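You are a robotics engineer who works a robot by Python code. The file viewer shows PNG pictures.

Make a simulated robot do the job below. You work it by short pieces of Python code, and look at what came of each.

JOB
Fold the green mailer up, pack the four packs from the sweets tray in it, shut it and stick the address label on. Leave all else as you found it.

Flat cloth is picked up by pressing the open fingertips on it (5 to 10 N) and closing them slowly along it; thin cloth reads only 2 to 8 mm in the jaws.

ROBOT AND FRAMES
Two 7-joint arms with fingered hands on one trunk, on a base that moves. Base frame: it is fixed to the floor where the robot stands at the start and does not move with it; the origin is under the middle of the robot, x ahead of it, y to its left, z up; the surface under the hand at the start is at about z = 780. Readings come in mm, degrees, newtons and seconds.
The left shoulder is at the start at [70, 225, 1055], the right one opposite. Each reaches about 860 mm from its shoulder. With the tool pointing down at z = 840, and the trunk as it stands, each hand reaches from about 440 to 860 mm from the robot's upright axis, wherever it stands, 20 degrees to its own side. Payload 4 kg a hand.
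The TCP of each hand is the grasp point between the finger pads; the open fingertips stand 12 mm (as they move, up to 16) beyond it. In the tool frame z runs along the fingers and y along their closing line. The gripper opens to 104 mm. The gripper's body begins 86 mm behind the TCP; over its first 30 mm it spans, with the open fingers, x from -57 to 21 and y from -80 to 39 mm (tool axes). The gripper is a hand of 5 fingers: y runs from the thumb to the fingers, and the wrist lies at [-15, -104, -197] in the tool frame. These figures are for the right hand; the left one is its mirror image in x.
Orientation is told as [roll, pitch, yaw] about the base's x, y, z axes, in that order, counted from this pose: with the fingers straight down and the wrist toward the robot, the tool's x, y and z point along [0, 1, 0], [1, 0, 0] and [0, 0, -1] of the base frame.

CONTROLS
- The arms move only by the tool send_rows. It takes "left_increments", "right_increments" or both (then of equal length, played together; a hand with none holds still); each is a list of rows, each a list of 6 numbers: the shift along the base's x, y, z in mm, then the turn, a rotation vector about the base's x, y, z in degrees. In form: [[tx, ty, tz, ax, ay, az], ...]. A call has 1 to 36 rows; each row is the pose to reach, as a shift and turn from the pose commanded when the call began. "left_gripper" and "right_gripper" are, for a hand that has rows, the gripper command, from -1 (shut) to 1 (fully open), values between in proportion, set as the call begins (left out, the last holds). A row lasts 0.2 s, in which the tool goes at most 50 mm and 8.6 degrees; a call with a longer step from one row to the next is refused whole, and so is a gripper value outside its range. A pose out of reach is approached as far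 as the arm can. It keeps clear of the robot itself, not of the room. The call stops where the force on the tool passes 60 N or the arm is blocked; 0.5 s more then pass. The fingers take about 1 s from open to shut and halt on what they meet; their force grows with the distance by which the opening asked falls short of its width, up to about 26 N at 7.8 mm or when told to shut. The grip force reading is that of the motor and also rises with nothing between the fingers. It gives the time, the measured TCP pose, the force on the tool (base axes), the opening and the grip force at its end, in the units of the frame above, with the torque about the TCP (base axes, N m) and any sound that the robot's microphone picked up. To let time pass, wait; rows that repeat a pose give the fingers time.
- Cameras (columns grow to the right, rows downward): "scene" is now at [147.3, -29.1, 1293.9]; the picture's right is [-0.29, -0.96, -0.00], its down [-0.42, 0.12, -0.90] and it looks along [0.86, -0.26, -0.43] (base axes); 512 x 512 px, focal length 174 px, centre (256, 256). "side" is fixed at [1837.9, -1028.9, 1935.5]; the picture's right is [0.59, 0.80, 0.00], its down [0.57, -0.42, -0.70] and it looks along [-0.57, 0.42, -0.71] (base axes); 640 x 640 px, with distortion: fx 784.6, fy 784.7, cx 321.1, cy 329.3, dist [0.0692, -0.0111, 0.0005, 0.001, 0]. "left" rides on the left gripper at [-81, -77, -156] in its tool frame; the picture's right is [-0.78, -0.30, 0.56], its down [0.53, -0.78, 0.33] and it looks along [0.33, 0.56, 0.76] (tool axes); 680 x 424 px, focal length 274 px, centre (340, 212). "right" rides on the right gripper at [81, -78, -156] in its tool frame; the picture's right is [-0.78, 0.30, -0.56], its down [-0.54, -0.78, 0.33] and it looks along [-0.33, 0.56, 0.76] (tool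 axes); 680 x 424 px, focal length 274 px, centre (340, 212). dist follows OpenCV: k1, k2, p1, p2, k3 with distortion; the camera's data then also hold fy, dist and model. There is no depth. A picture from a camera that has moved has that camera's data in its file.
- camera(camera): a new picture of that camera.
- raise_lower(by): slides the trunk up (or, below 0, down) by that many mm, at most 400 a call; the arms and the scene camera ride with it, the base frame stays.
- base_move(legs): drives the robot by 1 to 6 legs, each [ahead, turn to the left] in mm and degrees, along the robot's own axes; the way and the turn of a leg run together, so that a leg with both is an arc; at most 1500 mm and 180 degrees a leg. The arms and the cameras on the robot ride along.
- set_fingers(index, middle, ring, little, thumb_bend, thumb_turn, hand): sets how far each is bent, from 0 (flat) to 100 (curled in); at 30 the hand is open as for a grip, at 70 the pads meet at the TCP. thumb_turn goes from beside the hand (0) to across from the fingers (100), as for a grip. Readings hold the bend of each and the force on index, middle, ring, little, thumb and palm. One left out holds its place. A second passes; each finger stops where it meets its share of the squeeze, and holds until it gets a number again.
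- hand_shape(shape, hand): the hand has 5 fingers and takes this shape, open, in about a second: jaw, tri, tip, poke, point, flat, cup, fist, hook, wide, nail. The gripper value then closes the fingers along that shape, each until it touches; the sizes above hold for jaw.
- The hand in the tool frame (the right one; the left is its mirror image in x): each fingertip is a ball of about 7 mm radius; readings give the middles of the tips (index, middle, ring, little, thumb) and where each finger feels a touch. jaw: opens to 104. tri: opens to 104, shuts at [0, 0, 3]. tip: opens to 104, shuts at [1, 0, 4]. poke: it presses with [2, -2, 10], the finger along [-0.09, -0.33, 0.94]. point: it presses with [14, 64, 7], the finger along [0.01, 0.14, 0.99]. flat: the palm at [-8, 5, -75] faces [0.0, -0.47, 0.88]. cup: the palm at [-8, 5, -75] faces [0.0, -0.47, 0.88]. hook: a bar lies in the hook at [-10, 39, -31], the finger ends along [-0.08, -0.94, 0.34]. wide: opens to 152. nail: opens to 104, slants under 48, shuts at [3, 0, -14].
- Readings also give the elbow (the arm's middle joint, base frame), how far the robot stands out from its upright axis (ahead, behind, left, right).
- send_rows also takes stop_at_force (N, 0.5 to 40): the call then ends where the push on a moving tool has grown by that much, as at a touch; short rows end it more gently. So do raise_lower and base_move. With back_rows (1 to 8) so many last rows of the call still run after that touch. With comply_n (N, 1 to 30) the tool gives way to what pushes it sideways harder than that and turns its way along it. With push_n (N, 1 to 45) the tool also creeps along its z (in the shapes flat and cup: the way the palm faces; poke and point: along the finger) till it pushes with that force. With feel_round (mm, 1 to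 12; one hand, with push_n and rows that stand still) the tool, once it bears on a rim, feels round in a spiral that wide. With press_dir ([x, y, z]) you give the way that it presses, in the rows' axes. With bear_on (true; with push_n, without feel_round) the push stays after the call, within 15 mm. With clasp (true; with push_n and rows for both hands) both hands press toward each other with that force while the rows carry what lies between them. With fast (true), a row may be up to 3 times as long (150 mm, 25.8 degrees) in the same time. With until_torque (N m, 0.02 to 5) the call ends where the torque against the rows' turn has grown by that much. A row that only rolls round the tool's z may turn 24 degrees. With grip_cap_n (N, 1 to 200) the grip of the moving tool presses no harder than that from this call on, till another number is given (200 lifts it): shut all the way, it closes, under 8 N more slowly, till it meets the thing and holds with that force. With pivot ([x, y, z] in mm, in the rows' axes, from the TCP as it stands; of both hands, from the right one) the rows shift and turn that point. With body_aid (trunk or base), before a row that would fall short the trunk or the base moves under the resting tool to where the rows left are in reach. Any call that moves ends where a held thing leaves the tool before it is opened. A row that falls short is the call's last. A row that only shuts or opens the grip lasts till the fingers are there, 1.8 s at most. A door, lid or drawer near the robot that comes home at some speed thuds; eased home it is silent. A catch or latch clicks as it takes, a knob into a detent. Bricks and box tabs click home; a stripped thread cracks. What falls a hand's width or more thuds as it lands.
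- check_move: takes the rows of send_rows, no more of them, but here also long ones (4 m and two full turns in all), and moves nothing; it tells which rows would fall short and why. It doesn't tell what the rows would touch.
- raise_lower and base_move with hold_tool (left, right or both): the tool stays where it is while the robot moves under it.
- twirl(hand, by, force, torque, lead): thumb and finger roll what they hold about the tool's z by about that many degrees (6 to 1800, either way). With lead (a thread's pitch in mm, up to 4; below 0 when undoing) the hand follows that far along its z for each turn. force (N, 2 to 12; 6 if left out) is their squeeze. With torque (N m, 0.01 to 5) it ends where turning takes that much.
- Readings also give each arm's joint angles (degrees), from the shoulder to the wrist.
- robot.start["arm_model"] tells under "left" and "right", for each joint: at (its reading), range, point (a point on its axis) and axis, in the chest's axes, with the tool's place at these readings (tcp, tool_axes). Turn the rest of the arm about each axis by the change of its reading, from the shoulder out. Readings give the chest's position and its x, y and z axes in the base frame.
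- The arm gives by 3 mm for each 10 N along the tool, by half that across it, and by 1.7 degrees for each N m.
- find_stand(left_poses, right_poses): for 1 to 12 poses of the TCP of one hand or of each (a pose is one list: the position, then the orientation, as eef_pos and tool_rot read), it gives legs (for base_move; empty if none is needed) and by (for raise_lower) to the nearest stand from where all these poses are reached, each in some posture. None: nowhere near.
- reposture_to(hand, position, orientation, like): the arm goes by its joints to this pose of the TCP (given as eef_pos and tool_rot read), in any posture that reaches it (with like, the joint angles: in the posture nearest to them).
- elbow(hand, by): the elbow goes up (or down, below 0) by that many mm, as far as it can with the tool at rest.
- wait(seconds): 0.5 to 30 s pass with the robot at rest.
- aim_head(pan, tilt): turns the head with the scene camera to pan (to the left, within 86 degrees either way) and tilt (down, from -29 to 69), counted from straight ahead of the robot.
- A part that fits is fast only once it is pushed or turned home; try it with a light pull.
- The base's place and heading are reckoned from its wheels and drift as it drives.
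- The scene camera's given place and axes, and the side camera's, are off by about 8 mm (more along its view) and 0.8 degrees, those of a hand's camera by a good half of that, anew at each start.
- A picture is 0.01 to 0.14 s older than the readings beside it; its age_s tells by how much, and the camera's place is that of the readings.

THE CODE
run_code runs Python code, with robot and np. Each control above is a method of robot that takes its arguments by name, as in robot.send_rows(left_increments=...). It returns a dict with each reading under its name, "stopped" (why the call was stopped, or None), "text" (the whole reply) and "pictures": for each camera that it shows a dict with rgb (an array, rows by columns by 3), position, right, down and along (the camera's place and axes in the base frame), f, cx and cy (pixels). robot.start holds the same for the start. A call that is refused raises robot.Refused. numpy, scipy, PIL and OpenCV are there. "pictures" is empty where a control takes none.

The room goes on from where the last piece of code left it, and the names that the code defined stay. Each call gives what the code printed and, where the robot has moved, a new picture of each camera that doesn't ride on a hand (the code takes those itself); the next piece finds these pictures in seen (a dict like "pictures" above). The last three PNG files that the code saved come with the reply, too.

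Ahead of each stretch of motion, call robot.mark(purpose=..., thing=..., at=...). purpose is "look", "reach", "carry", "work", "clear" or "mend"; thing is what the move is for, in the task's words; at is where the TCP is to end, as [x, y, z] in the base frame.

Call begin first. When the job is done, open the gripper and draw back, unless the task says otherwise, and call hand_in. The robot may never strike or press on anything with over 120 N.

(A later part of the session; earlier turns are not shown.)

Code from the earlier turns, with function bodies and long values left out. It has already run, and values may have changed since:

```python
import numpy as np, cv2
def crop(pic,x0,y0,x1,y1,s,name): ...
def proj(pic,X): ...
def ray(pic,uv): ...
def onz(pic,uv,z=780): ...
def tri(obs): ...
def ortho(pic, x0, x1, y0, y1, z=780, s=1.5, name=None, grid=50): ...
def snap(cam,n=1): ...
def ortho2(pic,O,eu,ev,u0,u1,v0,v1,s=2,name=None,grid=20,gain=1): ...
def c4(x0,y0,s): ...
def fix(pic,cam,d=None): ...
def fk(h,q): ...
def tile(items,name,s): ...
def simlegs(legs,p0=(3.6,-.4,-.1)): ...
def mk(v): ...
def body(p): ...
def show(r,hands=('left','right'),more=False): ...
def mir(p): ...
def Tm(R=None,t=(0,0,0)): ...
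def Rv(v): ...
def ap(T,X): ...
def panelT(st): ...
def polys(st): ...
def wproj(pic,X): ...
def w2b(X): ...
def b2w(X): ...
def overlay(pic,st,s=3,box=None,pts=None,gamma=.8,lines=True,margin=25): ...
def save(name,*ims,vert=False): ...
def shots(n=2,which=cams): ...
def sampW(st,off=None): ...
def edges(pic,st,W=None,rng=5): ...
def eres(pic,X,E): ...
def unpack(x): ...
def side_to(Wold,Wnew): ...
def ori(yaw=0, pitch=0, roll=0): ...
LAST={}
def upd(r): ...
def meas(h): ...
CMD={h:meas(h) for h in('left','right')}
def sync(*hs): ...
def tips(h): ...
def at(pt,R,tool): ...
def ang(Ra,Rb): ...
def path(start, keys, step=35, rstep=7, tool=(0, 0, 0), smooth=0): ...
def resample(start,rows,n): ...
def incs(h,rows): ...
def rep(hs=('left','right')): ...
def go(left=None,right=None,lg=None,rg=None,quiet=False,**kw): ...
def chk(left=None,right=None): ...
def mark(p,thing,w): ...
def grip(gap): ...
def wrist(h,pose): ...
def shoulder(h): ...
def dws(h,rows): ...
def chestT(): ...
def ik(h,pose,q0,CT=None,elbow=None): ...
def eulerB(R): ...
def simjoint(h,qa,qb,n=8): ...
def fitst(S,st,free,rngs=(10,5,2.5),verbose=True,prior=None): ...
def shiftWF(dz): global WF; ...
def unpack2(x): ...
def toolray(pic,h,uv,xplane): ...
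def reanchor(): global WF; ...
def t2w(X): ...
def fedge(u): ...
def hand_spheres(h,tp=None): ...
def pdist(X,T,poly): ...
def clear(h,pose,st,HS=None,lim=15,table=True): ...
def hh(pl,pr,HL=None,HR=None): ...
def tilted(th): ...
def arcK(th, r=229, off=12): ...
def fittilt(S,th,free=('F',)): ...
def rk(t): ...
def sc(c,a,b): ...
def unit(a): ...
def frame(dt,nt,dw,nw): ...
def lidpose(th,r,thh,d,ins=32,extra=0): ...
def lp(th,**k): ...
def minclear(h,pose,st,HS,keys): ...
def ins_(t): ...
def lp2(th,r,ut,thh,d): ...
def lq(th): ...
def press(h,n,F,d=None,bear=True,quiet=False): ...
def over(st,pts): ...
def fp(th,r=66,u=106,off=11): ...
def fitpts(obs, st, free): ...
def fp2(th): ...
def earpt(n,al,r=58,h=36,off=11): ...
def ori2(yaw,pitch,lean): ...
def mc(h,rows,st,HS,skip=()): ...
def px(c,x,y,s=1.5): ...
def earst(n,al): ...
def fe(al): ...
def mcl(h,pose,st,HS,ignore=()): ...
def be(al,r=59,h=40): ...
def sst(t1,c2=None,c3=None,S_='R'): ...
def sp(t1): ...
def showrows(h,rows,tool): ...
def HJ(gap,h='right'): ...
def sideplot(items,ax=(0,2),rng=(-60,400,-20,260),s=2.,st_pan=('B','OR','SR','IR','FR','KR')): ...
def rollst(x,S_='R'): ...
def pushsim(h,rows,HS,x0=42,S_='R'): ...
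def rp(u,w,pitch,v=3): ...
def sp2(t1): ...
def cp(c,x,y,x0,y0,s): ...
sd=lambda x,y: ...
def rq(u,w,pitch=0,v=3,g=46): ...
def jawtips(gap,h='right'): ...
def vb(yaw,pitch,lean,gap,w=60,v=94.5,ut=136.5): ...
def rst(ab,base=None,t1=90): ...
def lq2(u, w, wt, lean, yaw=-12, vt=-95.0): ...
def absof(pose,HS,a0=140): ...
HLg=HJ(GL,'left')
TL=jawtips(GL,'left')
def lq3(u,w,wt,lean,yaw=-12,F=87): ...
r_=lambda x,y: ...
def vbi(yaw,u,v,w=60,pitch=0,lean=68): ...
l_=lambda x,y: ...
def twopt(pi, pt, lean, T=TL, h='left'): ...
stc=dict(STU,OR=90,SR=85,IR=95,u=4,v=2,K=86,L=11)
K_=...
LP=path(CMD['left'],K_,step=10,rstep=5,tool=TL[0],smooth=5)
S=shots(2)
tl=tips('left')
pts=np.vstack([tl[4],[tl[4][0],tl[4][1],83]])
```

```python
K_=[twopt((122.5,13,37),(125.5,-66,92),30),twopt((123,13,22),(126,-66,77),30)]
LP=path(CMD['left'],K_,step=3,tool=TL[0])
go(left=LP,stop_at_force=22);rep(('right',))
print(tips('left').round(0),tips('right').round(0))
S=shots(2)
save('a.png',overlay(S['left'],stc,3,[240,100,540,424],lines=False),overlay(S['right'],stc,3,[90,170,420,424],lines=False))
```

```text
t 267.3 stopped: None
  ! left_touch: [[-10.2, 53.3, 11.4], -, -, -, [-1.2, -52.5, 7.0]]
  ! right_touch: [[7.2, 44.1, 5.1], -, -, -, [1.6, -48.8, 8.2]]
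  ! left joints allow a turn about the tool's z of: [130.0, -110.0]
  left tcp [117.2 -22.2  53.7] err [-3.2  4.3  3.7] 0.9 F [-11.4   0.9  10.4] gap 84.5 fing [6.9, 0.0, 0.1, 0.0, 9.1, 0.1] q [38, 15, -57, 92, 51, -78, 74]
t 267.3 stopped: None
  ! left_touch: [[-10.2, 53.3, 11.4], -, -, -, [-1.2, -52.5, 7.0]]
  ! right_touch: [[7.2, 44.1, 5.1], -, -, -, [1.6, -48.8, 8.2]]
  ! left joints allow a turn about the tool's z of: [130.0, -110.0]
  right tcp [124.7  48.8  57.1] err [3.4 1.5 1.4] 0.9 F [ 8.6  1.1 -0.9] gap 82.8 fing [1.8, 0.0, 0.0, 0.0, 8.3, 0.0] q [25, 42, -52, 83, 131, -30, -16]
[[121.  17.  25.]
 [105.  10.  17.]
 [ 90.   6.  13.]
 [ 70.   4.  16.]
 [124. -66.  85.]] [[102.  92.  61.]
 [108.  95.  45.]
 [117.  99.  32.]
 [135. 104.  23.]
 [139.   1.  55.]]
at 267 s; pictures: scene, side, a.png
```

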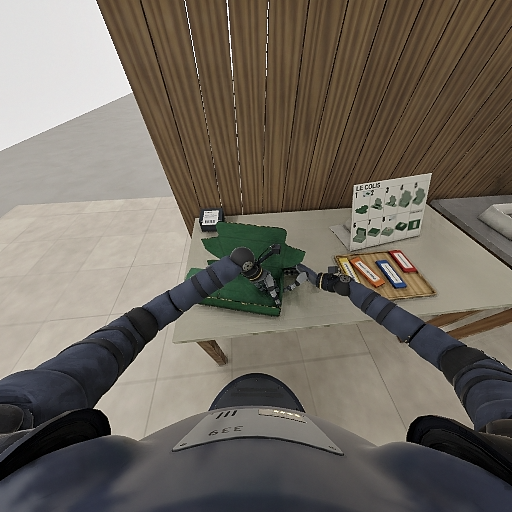

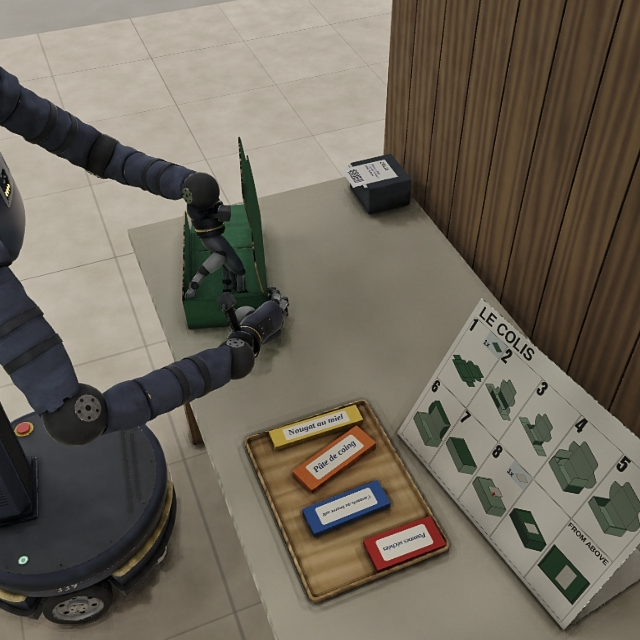

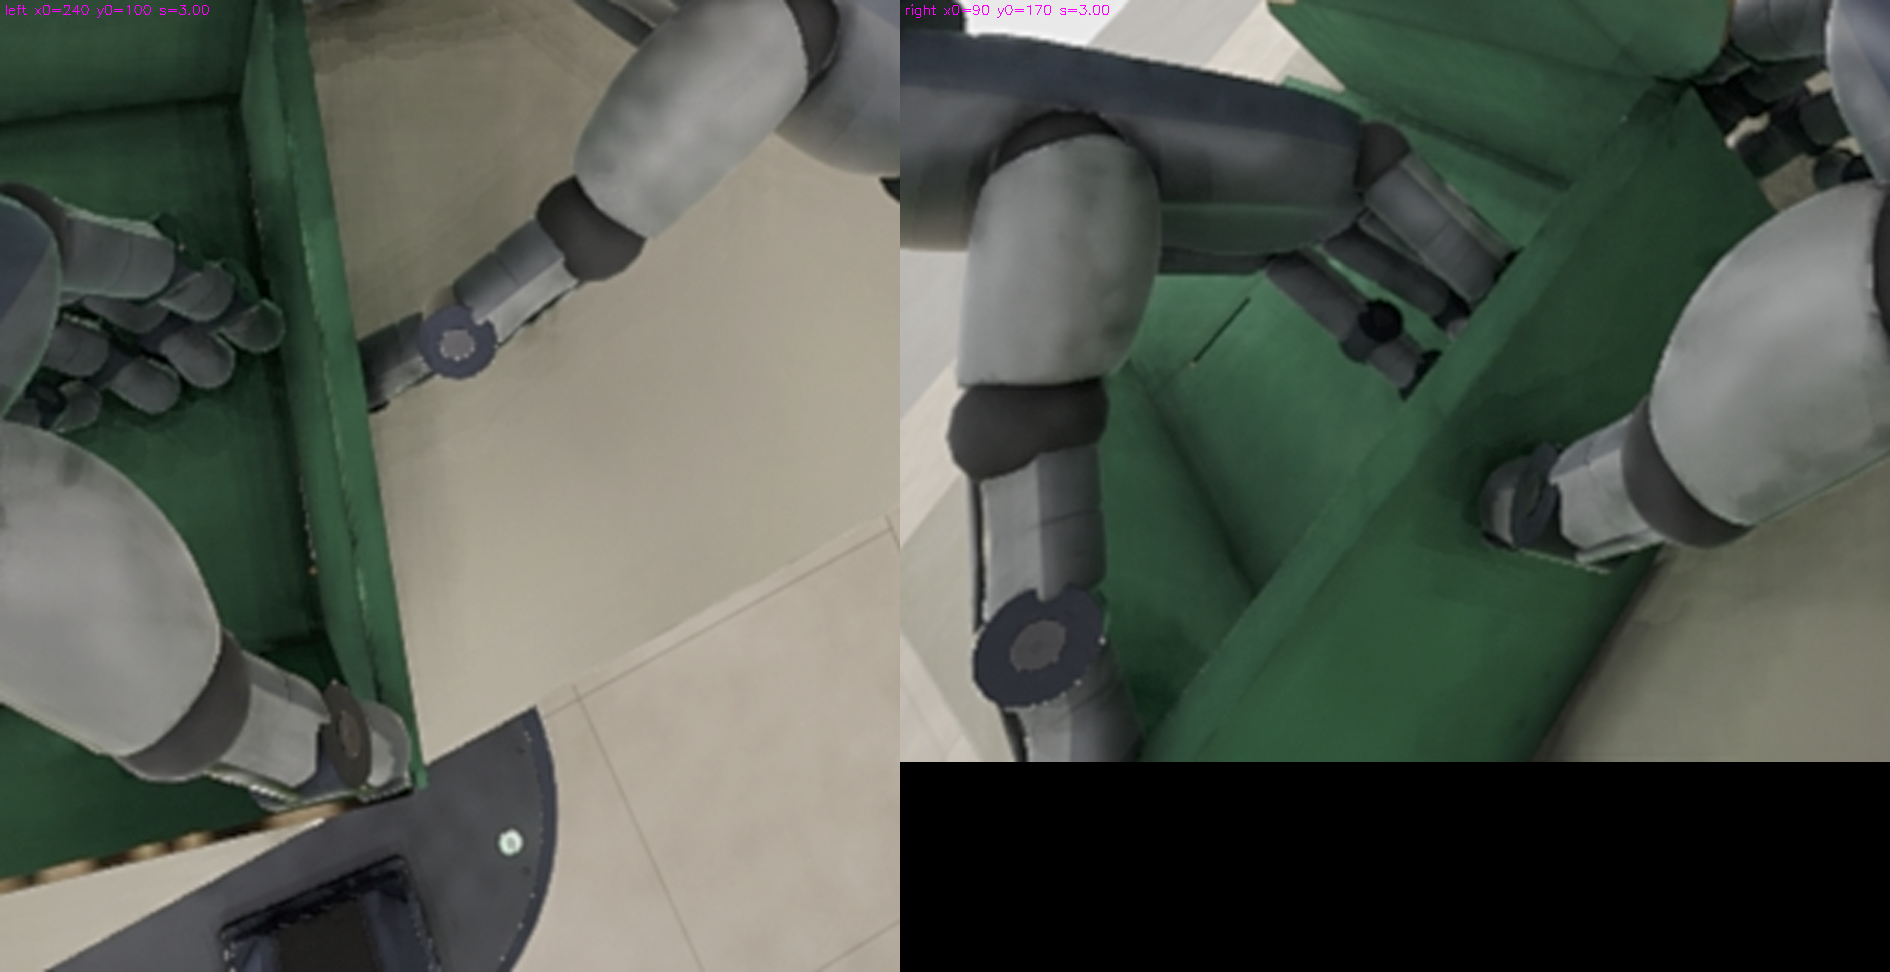

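```python
print(LAST['text']);print([k for k in LAST if not k.startswith(('left_','right_'))])
S=shots(4,('left',))
save('a.png',overlay(S['left'],stc,6,[290,120,400,330],lines=False,gamma=.55))
```

```text
clock: 267.3
left_eef_pos: [764.0, -543.9, 834.0]
left_tool_rot: [-31.9, 36.9, 66.6]
left_contact_force: [-9.4, 6.5, 10.4]
left_torque: [-0.26, 0.16, 0.09]
left_finger_gap: 84.5
left_grasp_force: 0.0
left_shape: jaw
left_bend: [38.0, 39.0, 38.0, 40.0, 37.0, 98.0]
left_finger forces: [6.9, 0.0, 0.1, 0.0, 9.1, 0.1]
left_fingertips: [[-7.1, 48.2, 4.0], [11.7, 48.4, 3.9], [27.9, 49.2, -0.7], [42.8, 48.0, -13.9], [-0.4, -53.8, 2.3]]
left_touch: [[-10.2, 53.3, 11.4], -, -, -, [-1.2, -52.5, 7.0]]
left_joint angles: [38.0, 15.2, -56.7, 92.5, 50.6, -78.5, 74.3]
left_elbow: [360.7, -563.9, 981.6]
right_eef_pos: [806.3, -486.5, 837.4]
right_tool_rot: [67.6, 0.1, 80.4]
right_contact_force: [8.0, -3.4, -0.9]
right_torque: [-0.05, -0.01, 0.35]
right_finger_gap: 82.8
right_grasp_force: 0.0
right_shape: jaw
right_bend: [38.0, 38.0, 38.0, 39.0, 38.0, 98.0]
right_finger forces: [1.8, 0.0, 0.0, 0.0, 8.3, 0.0]
right_fingertips: [[6.4, 48.3, 4.3], [-11.0, 49.0, 3.9], [-27.5, 49.3, -0.5], [-42.7, 48.1, -14.0], [-0.4, -50.1, 3.6]]
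right_touch: [[7.2, 44.1, 5.1], -, -, -, [1.6, -48.8, 8.2]]
right_joint angles: [25.4, 42.1, -51.6, 83.2, 131.3, -30.0, -16.5]
right_elbow: [1010.5, -911.9, 999.4]
left joints allow a turn about the tool's z of: [130.0, -110.0]
trunk travel left (down, up): [-720.0, 220.0]
robot x, y, heading: [536.5, -935.0, 68.5]
stands out: [592.0, 270.0, 370.0, 514.0]
chest position: [534.2, -930.9, 1224.0]
chest axes: [[0.3689, 0.9295, 0.0004], [-0.9295, 0.3689, -0.0004], [-0.0005, -0.0002, 1.0]]
head pan, tilt: [-0.1, 49.9]
['stopped', 'text', 'taken', 'clock', 'trunk travel left (down, up)', 'robot x, y, heading', 'stands out', 'chest position', 'chest axes', 'head pan, tilt', "left joints allow a turn about the tool's z of", "right joints allow a turn about the tool's z of", 'stopped in row 5 (right hand)', 'stopped in row 6 (right hand)', 'stopped in row 4 (right hand)']
at 267 s; pictures: a.png
```

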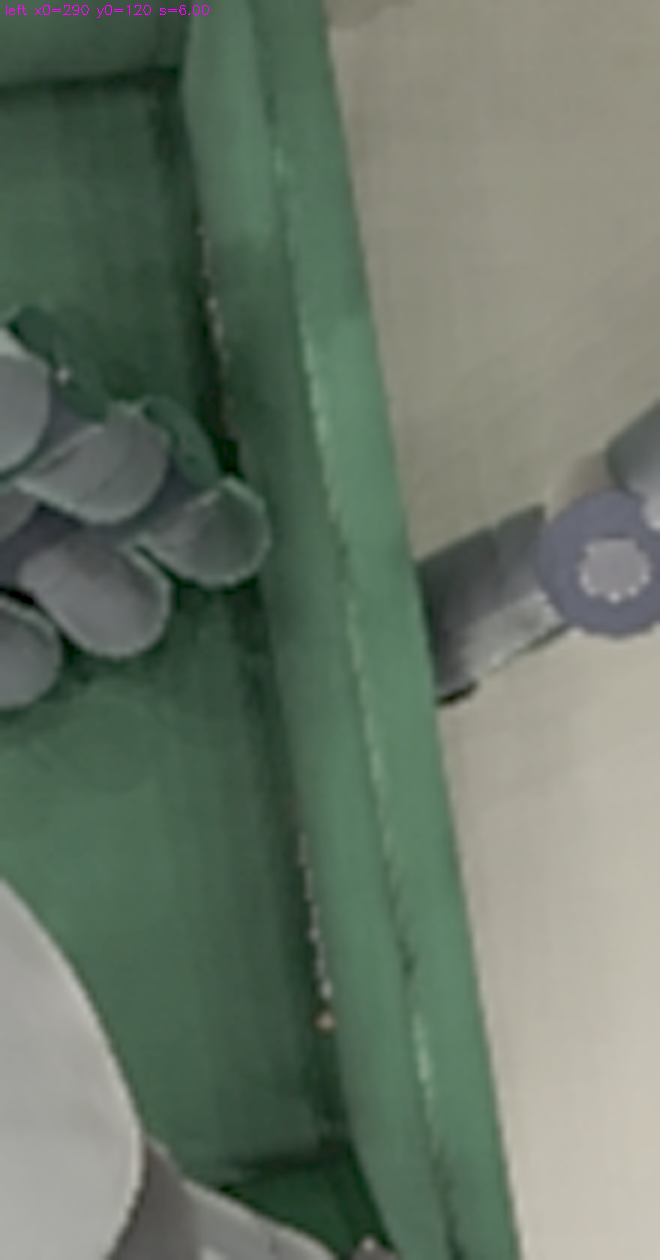

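```python
p,R=meas('left');print((p+R@np.array([-1.2,-52.5,7.0])).round(1),(p+R@np.array([-10.2,53.3,11.4])).round(1))
LP=path(CMD['left'],[twopt((126,16,24),(127,-68,66),27)],step=2.5,rstep=1.5,tool=TL[0])
go(left=LP,stop_at_force=22);rep(('right',))
print(tips('left').round(0),tips('right').round(0))
S=shots(3,('left',))
save('a.png',overlay(S['left'],stc,5,[280,100,440,380],lines=False,gamma=.55))
```

```text
[127.4 -66.4  81. ] [126.9  19.4  18.2]
t 269.2 stopped: None
  ! left_touch: [[-8.6, 52.0, 10.1], -, -, -, [-7.1, -59.0, 8.4]]
  ! right_touch: [-, -, -, -, [4.2, -48.4, 7.8]]
  ! left joints allow a turn about the tool's z of: [140.0, -120.0]
  left tcp [115.4 -25.9  55. ] err [-7.2  1.   8.6] 2.7 F [-16.    0.7  21.6] gap 82.7 fing [8.1, 0.0, 0.0, 0.0, 24.2, 0.0] q [40, 16, -60, 96, 46, -78, 73]
t 269.2 stopped: None
  ! left_touch: [[-8.6, 52.0, 10.1], -, -, -, [-7.1, -59.0, 8.4]]
  ! right_touch: [-, -, -, -, [4.2, -48.4, 7.8]]
  ! left joints allow a turn about the tool's z of: [140.0, -120.0]
  right tcp [125.1  49.   58.3] err [3.8 1.8 2.6] 1.0 F [11.3 -0.8  3.1] gap 86.4 fing [0.2, 0.0, 0.0, 0.0, 10.4, 0.0] q [26, 42, -52, 83, 132, -31, -17]
[[119.  17.  29.]
 [104.  11.  23.]
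 [ 88.   8.  19.]
 [ 68.   8.  24.]
 [122. -73.  81.]] [[102.  91.  62.]
 [108.  95.  47.]
 [118.  99.  33.]
 [136. 105.  23.]
 [141.   0.  59.]]
at 270 s; pictures: scene, side, a.png
```

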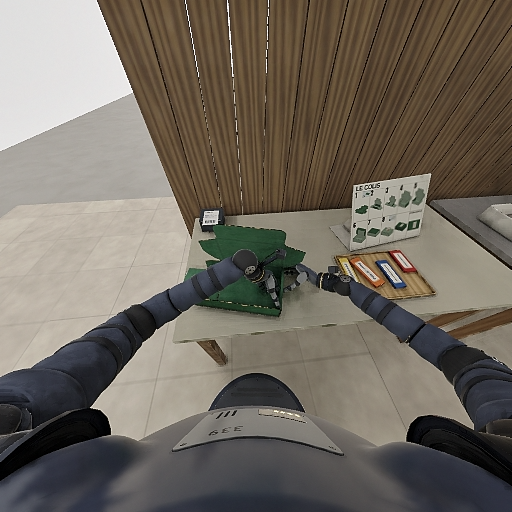

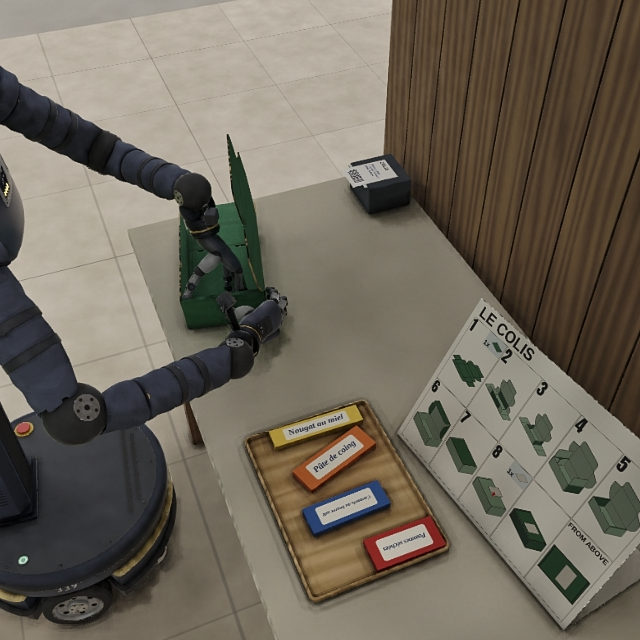

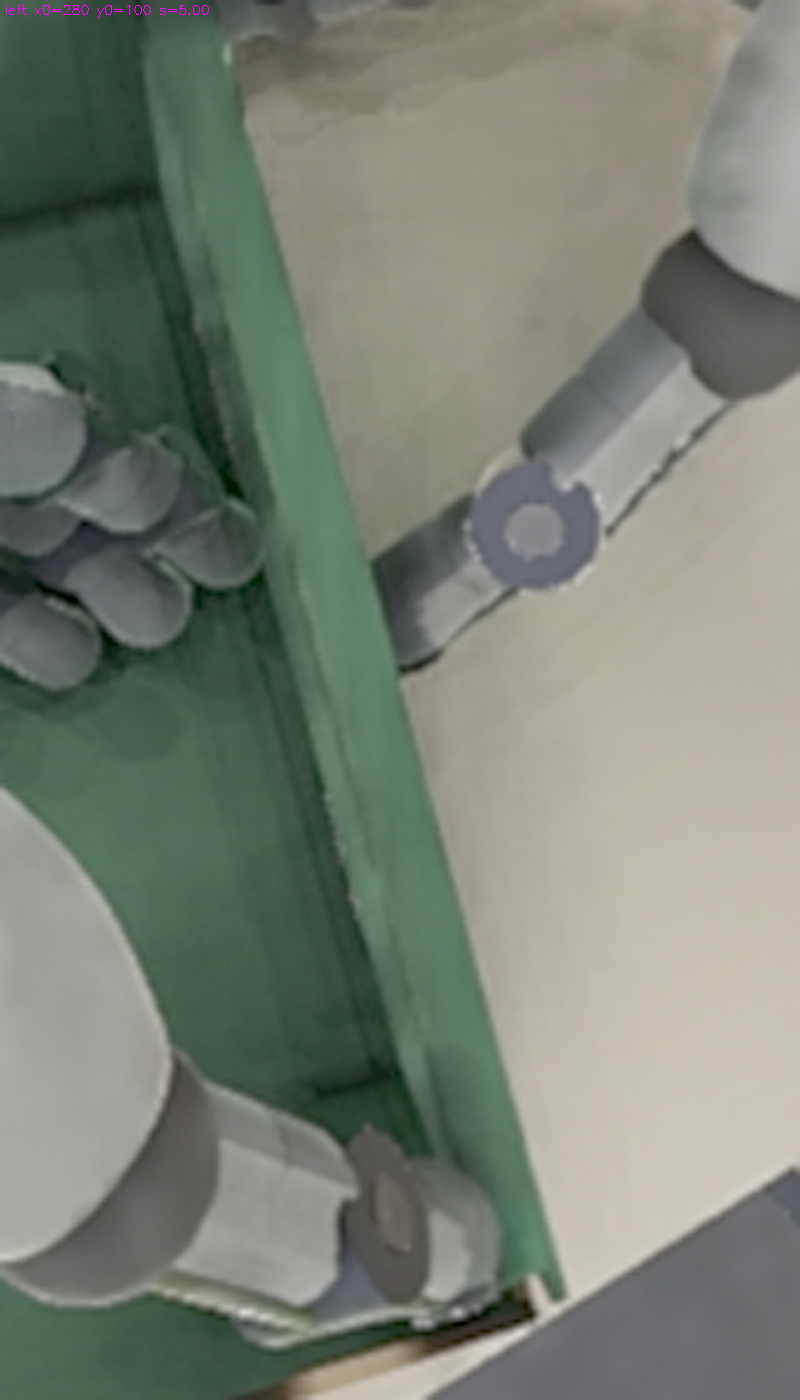

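```python
r=robot.camera(camera='right');print(r['text'][-400:])
S=shots(3)
st=fitst({c:S[c] for c in('scene','side')},dict(stc,u=2,v=0,yaw=2,K=91,F=88),['u','v','yaw','F','K'],rngs=(8,4,2.5))
save('a.png',overlay(S['scene'],st,800),overlay(S['side'],st,800))
save('b.png',overlay(S['right'],st,3,[90,150,420,424],gamma=.6),overlay(S['left'],st,2.2,[240,0,540,424],gamma=.6))
```

```text
taken
{'scene': 52, 'side': 71} med 0.34 {'u': (5.7, 0.7), 'v': (-2.8, 1.0), 'yaw': (1.2, 0.2), 'F': (85.8, 0.7), 'K': (89.7, 0.2)}
at 270 s; pictures: a.png, b.png
```

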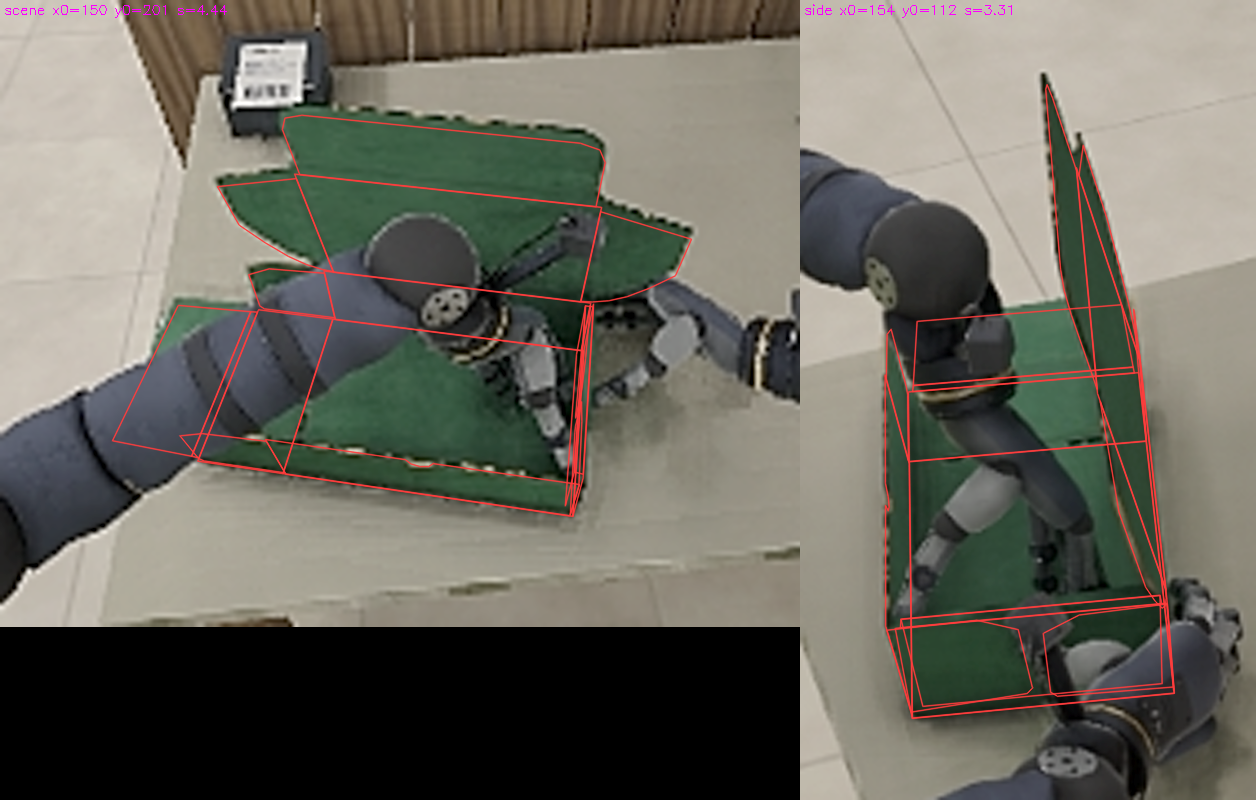

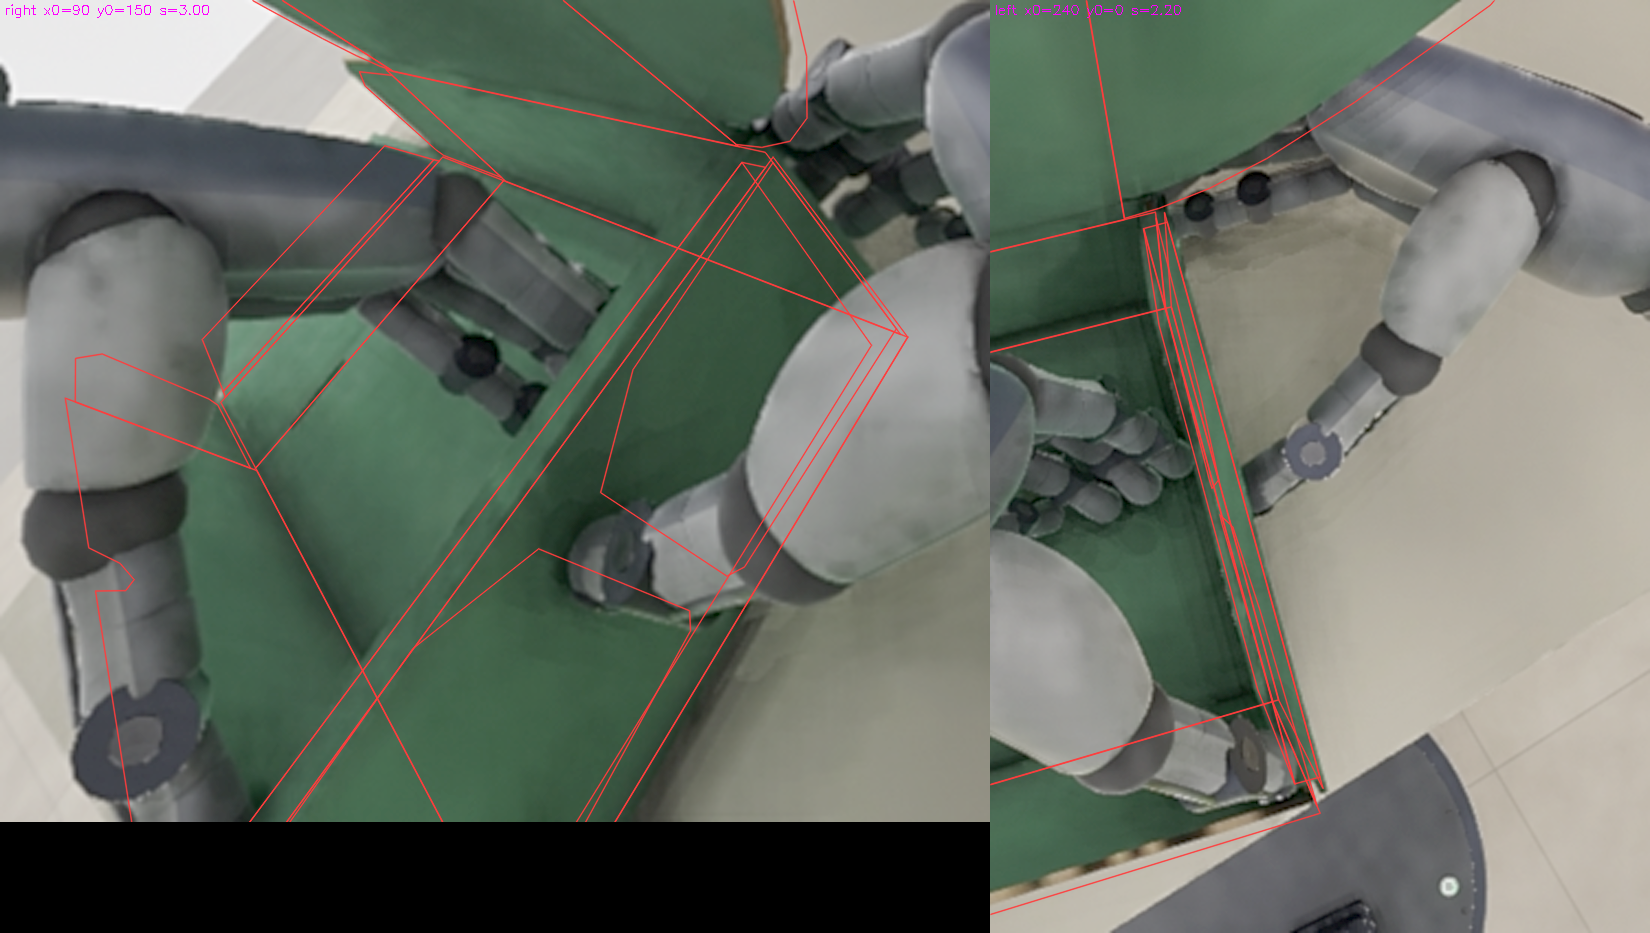

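```python
st=dict(st,rx=3,w=7,K=86,F=88)
st=fitst(S,st,['u','v','w','yaw','rx','ry','F','K'],rngs=(8,4,2.5))
print({k:v.round(1).tolist() for k,v in polys(st).items() if k=='B'})
save('a.png',overlay(S['scene'],st,800),overlay(S['side'],st,800))
save('b.png',overlay(S['right'],st,3,[90,150,420,424],gamma=.6),overlay(S['left'],st,2.2,[240,0,540,424],gamma=.6))
```

```text
{'side': 79, 'scene': 69, 'left': 8, 'right': 44} med 0.25 {'u': (6.1, 0.3), 'v': (-2.3, 0.7), 'w': (8.4, 1.3), 'yaw': (1.5, 0.1), 'rx': (3.7, 1.0), 'ry': (0.1, 0.2), 'F': (89.4, 0.8), 'K': (86.1, 1.0)}
{'B': [[-117.2, -87.3, 3.3], [133.7, -80.9, 2.9], [129.5, 82.7, 13.5], [-121.4, 76.3, 13.9]]}
at 270 s; pictures: a.png, b.png
```

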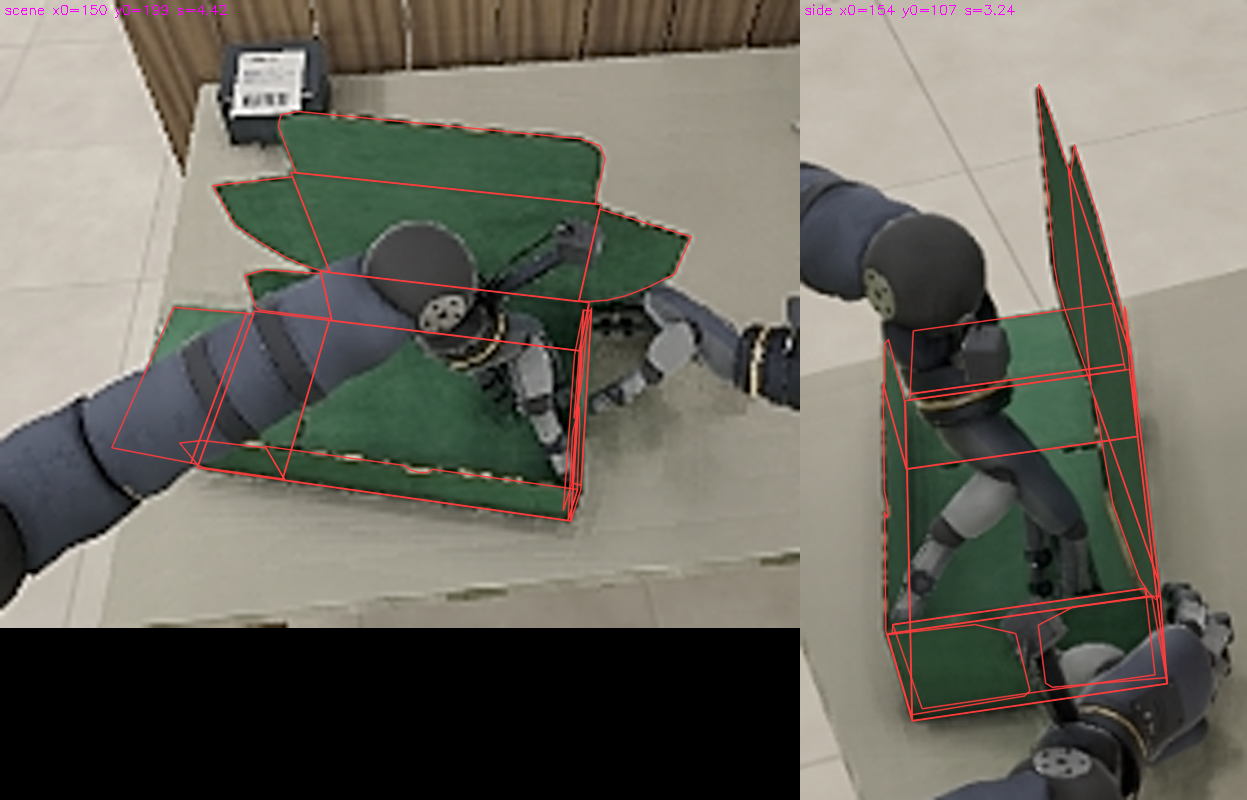

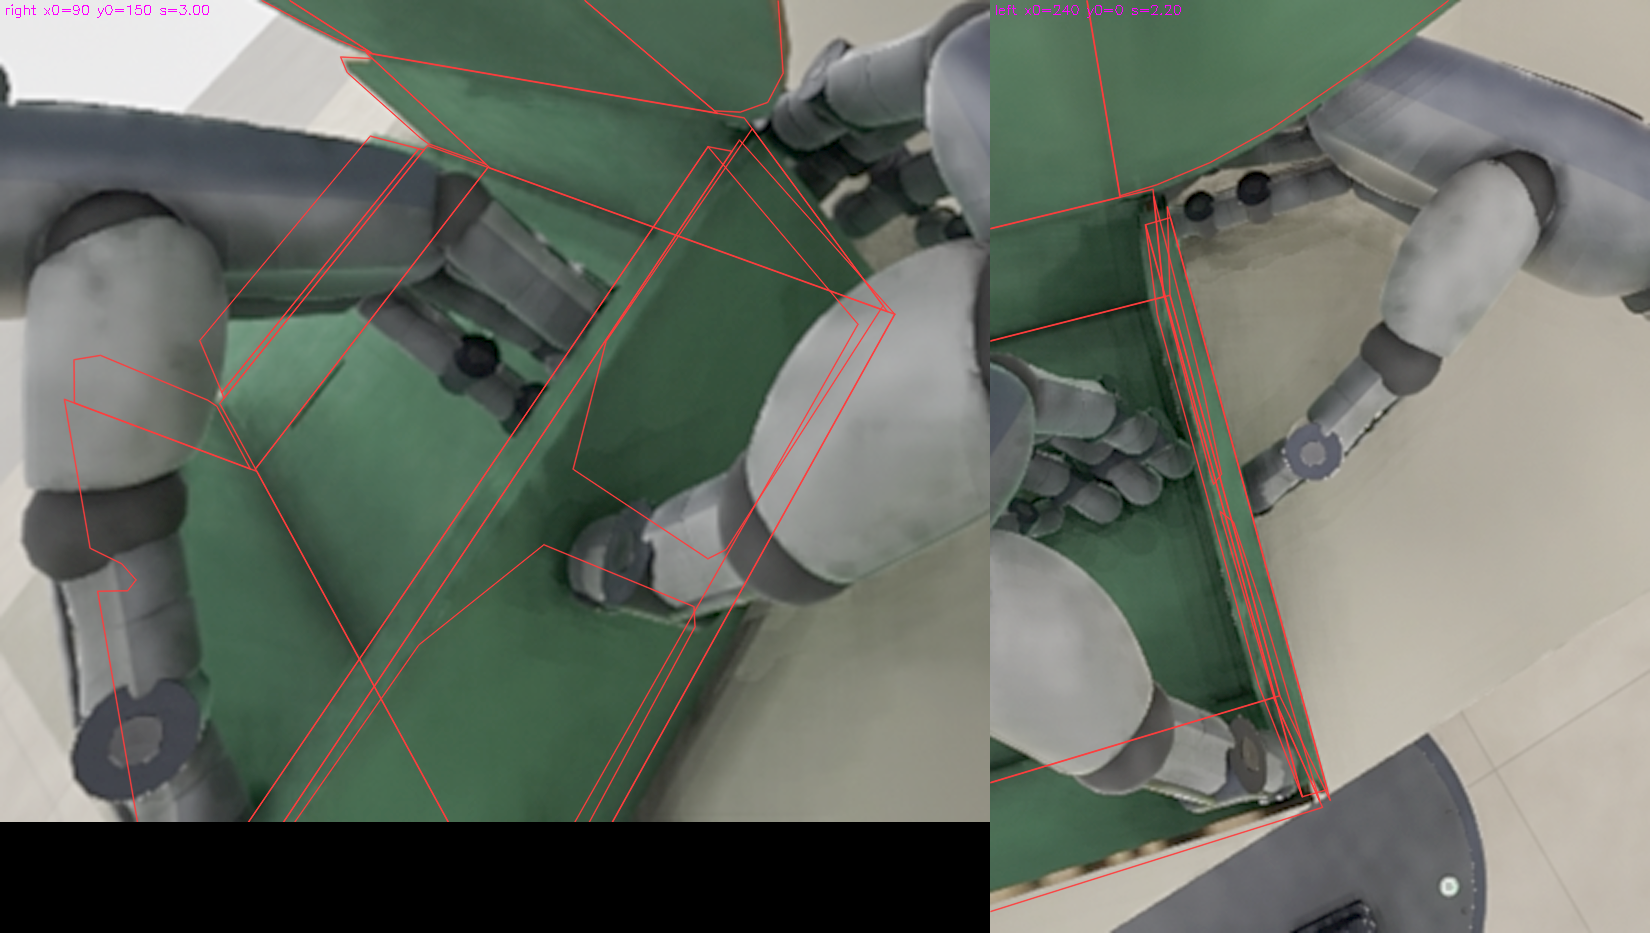

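```python
LP=path(CMD['left'],[twopt((122,15,27),(126,-68,88),28),twopt((119,13,30),(122,-66,96),28),twopt((111,12,30),(114,-67,96),28)],step=4,rstep=2.5,tool=TL[0])
mark('work','mailer right inner wall',LP[-1][0])
go(left=LP);rep(('right',))
print(tips('left').round(0),tips('right').round(0))
S=shots(3)
save('a.png',overlay(S['left'],stc,5,[280,100,440,380],lines=False,gamma=.55),overlay(S['right'],st,3,[90,150,420,424],gamma=.6,lines=False))
```

```text
t 271.6 stopped: None
  ! left_touch: [[-10.7, 49.1, 11.0], -, -, -, -]
  ! right_touch: [[6.9, 42.7, 6.7], -, -, -, [4.1, -41.7, 9.5]]
  ! left joints allow a turn about the tool's z of: [130.0, -100.0]
  left tcp [109.1 -24.   60.3] err [ 0.8  0.9 -1.1] 0.6 F [-1.7  0.7  0.3] gap 79.8 fing [1.6, 0.0, 0.0, 0.0, 0.0, 0.1] q [40, 15, -56, 90, 56, -82, 73]
t 271.6 stopped: None
  ! left_touch: [[-10.7, 49.1, 11.0], -, -, -, -]
  ! right_touch: [[6.9, 42.7, 6.7], -, -, -, [4.1, -41.7, 9.5]]
  ! left joints allow a turn about the tool's z of: [130.0, -100.0]
  right tcp [121.7  47.8  58.6] err [0.4 0.6 2.9] 0.4 F [ 1.4 -0.4 -0.5] gap 83.7 fing [0.4, 0.1, 0.0, 0.0, 2.0, 0.1] q [25, 42, -52, 84, 131, -29, -16]
[[113.  10.  30.]
 [ 97.   5.  21.]
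 [ 82.   0.  17.]
 [ 62.  -0.  21.]
 [115. -63.  90.]] [[ 99.  90.  63.]
 [105.  94.  47.]
 [115.  98.  33.]
 [133. 104.  23.]
 [133.   4.  58.]]
at 272 s; pictures: scene, side, a.png
```

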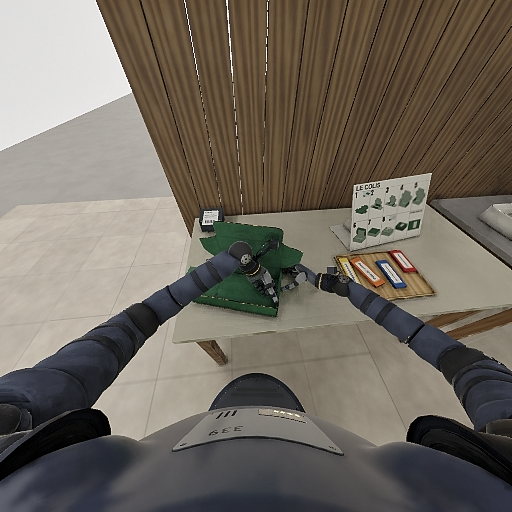

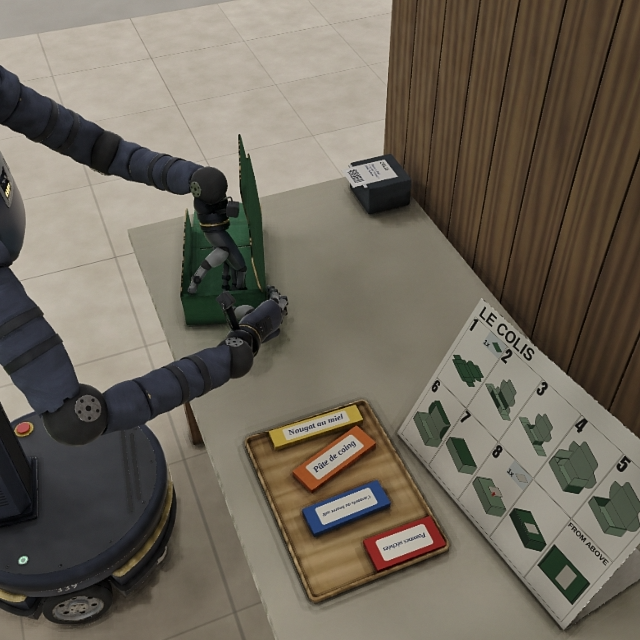

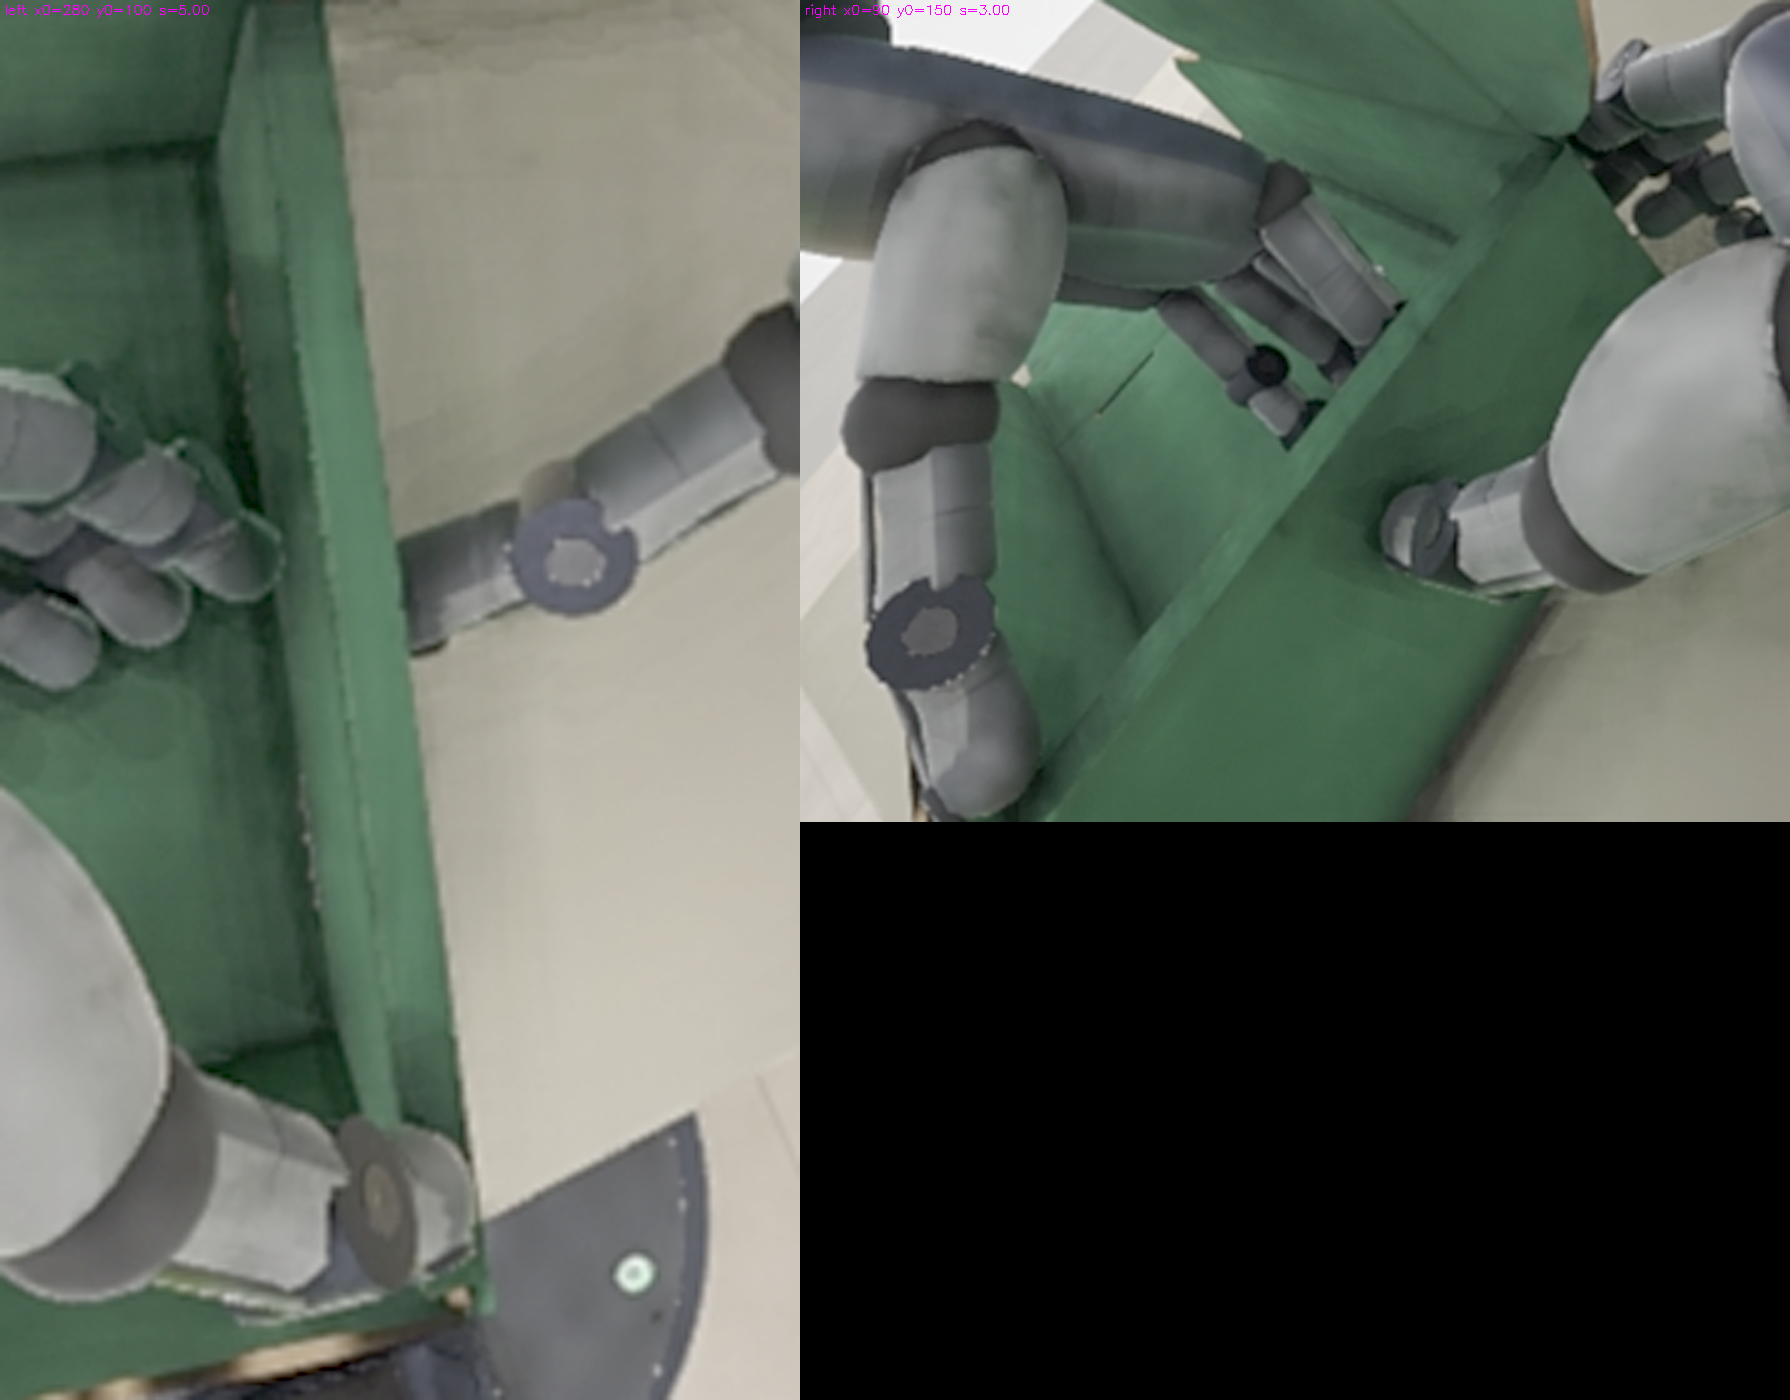

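```python
p0,Rc=CMD['left']
LP=[(p0+np.array([du,0,dw]),Rc) for du,dw in((-4,.5),(-9,1),(-14,2))]
go(left=LP);rep(('right',))
print(tips('left').round(0),tips('right').round(0))
S=shots(3)
save('a.png',overlay(S['left'],stc,5,[280,100,440,380],lines=False,gamma=.55),overlay(S['right'],st,3,[90,150,420,424],gamma=.6,lines=False))
```

```text
t 272.7 stopped: None
  ! left joints allow a turn about the tool's z of: [130.0, -100.0]
  left tcp [ 96.7 -25.9  63.1] err [ 2.3 -1.  -0.3] 0.3 F [ 0.8  0.6 -0.4] gap 81.4 fing [0.1, 0.0, 0.0, 0.1, 0.0, 0.0] q [40, 17, -55, 91, 57, -82, 72]
t 272.7 stopped: None
  ! left joints allow a turn about the tool's z of: [130.0, -100.0]
  right tcp [121.2  48.1  58.3] err [-0.1  0.9  2.6] 0.2 F [-0.3 -1.   0.4] gap 84.3 fing [0.0, 0.0, 0.1, 0.0, 0.0, 0.1] q [25, 42, -52, 84, 131, -29, -16]
[[100.  10.  32.]
 [ 85.   3.  24.]
 [ 69.  -1.  20.]
 [ 50.  -2.  24.]
 [102. -64.  93.]] [[ 99.  92.  62.]
 [105.  94.  47.]
 [114.  98.  33.]
 [133. 104.  23.]
 [135.   1.  57.]]
at 273 s; pictures: scene, side, a.png
```

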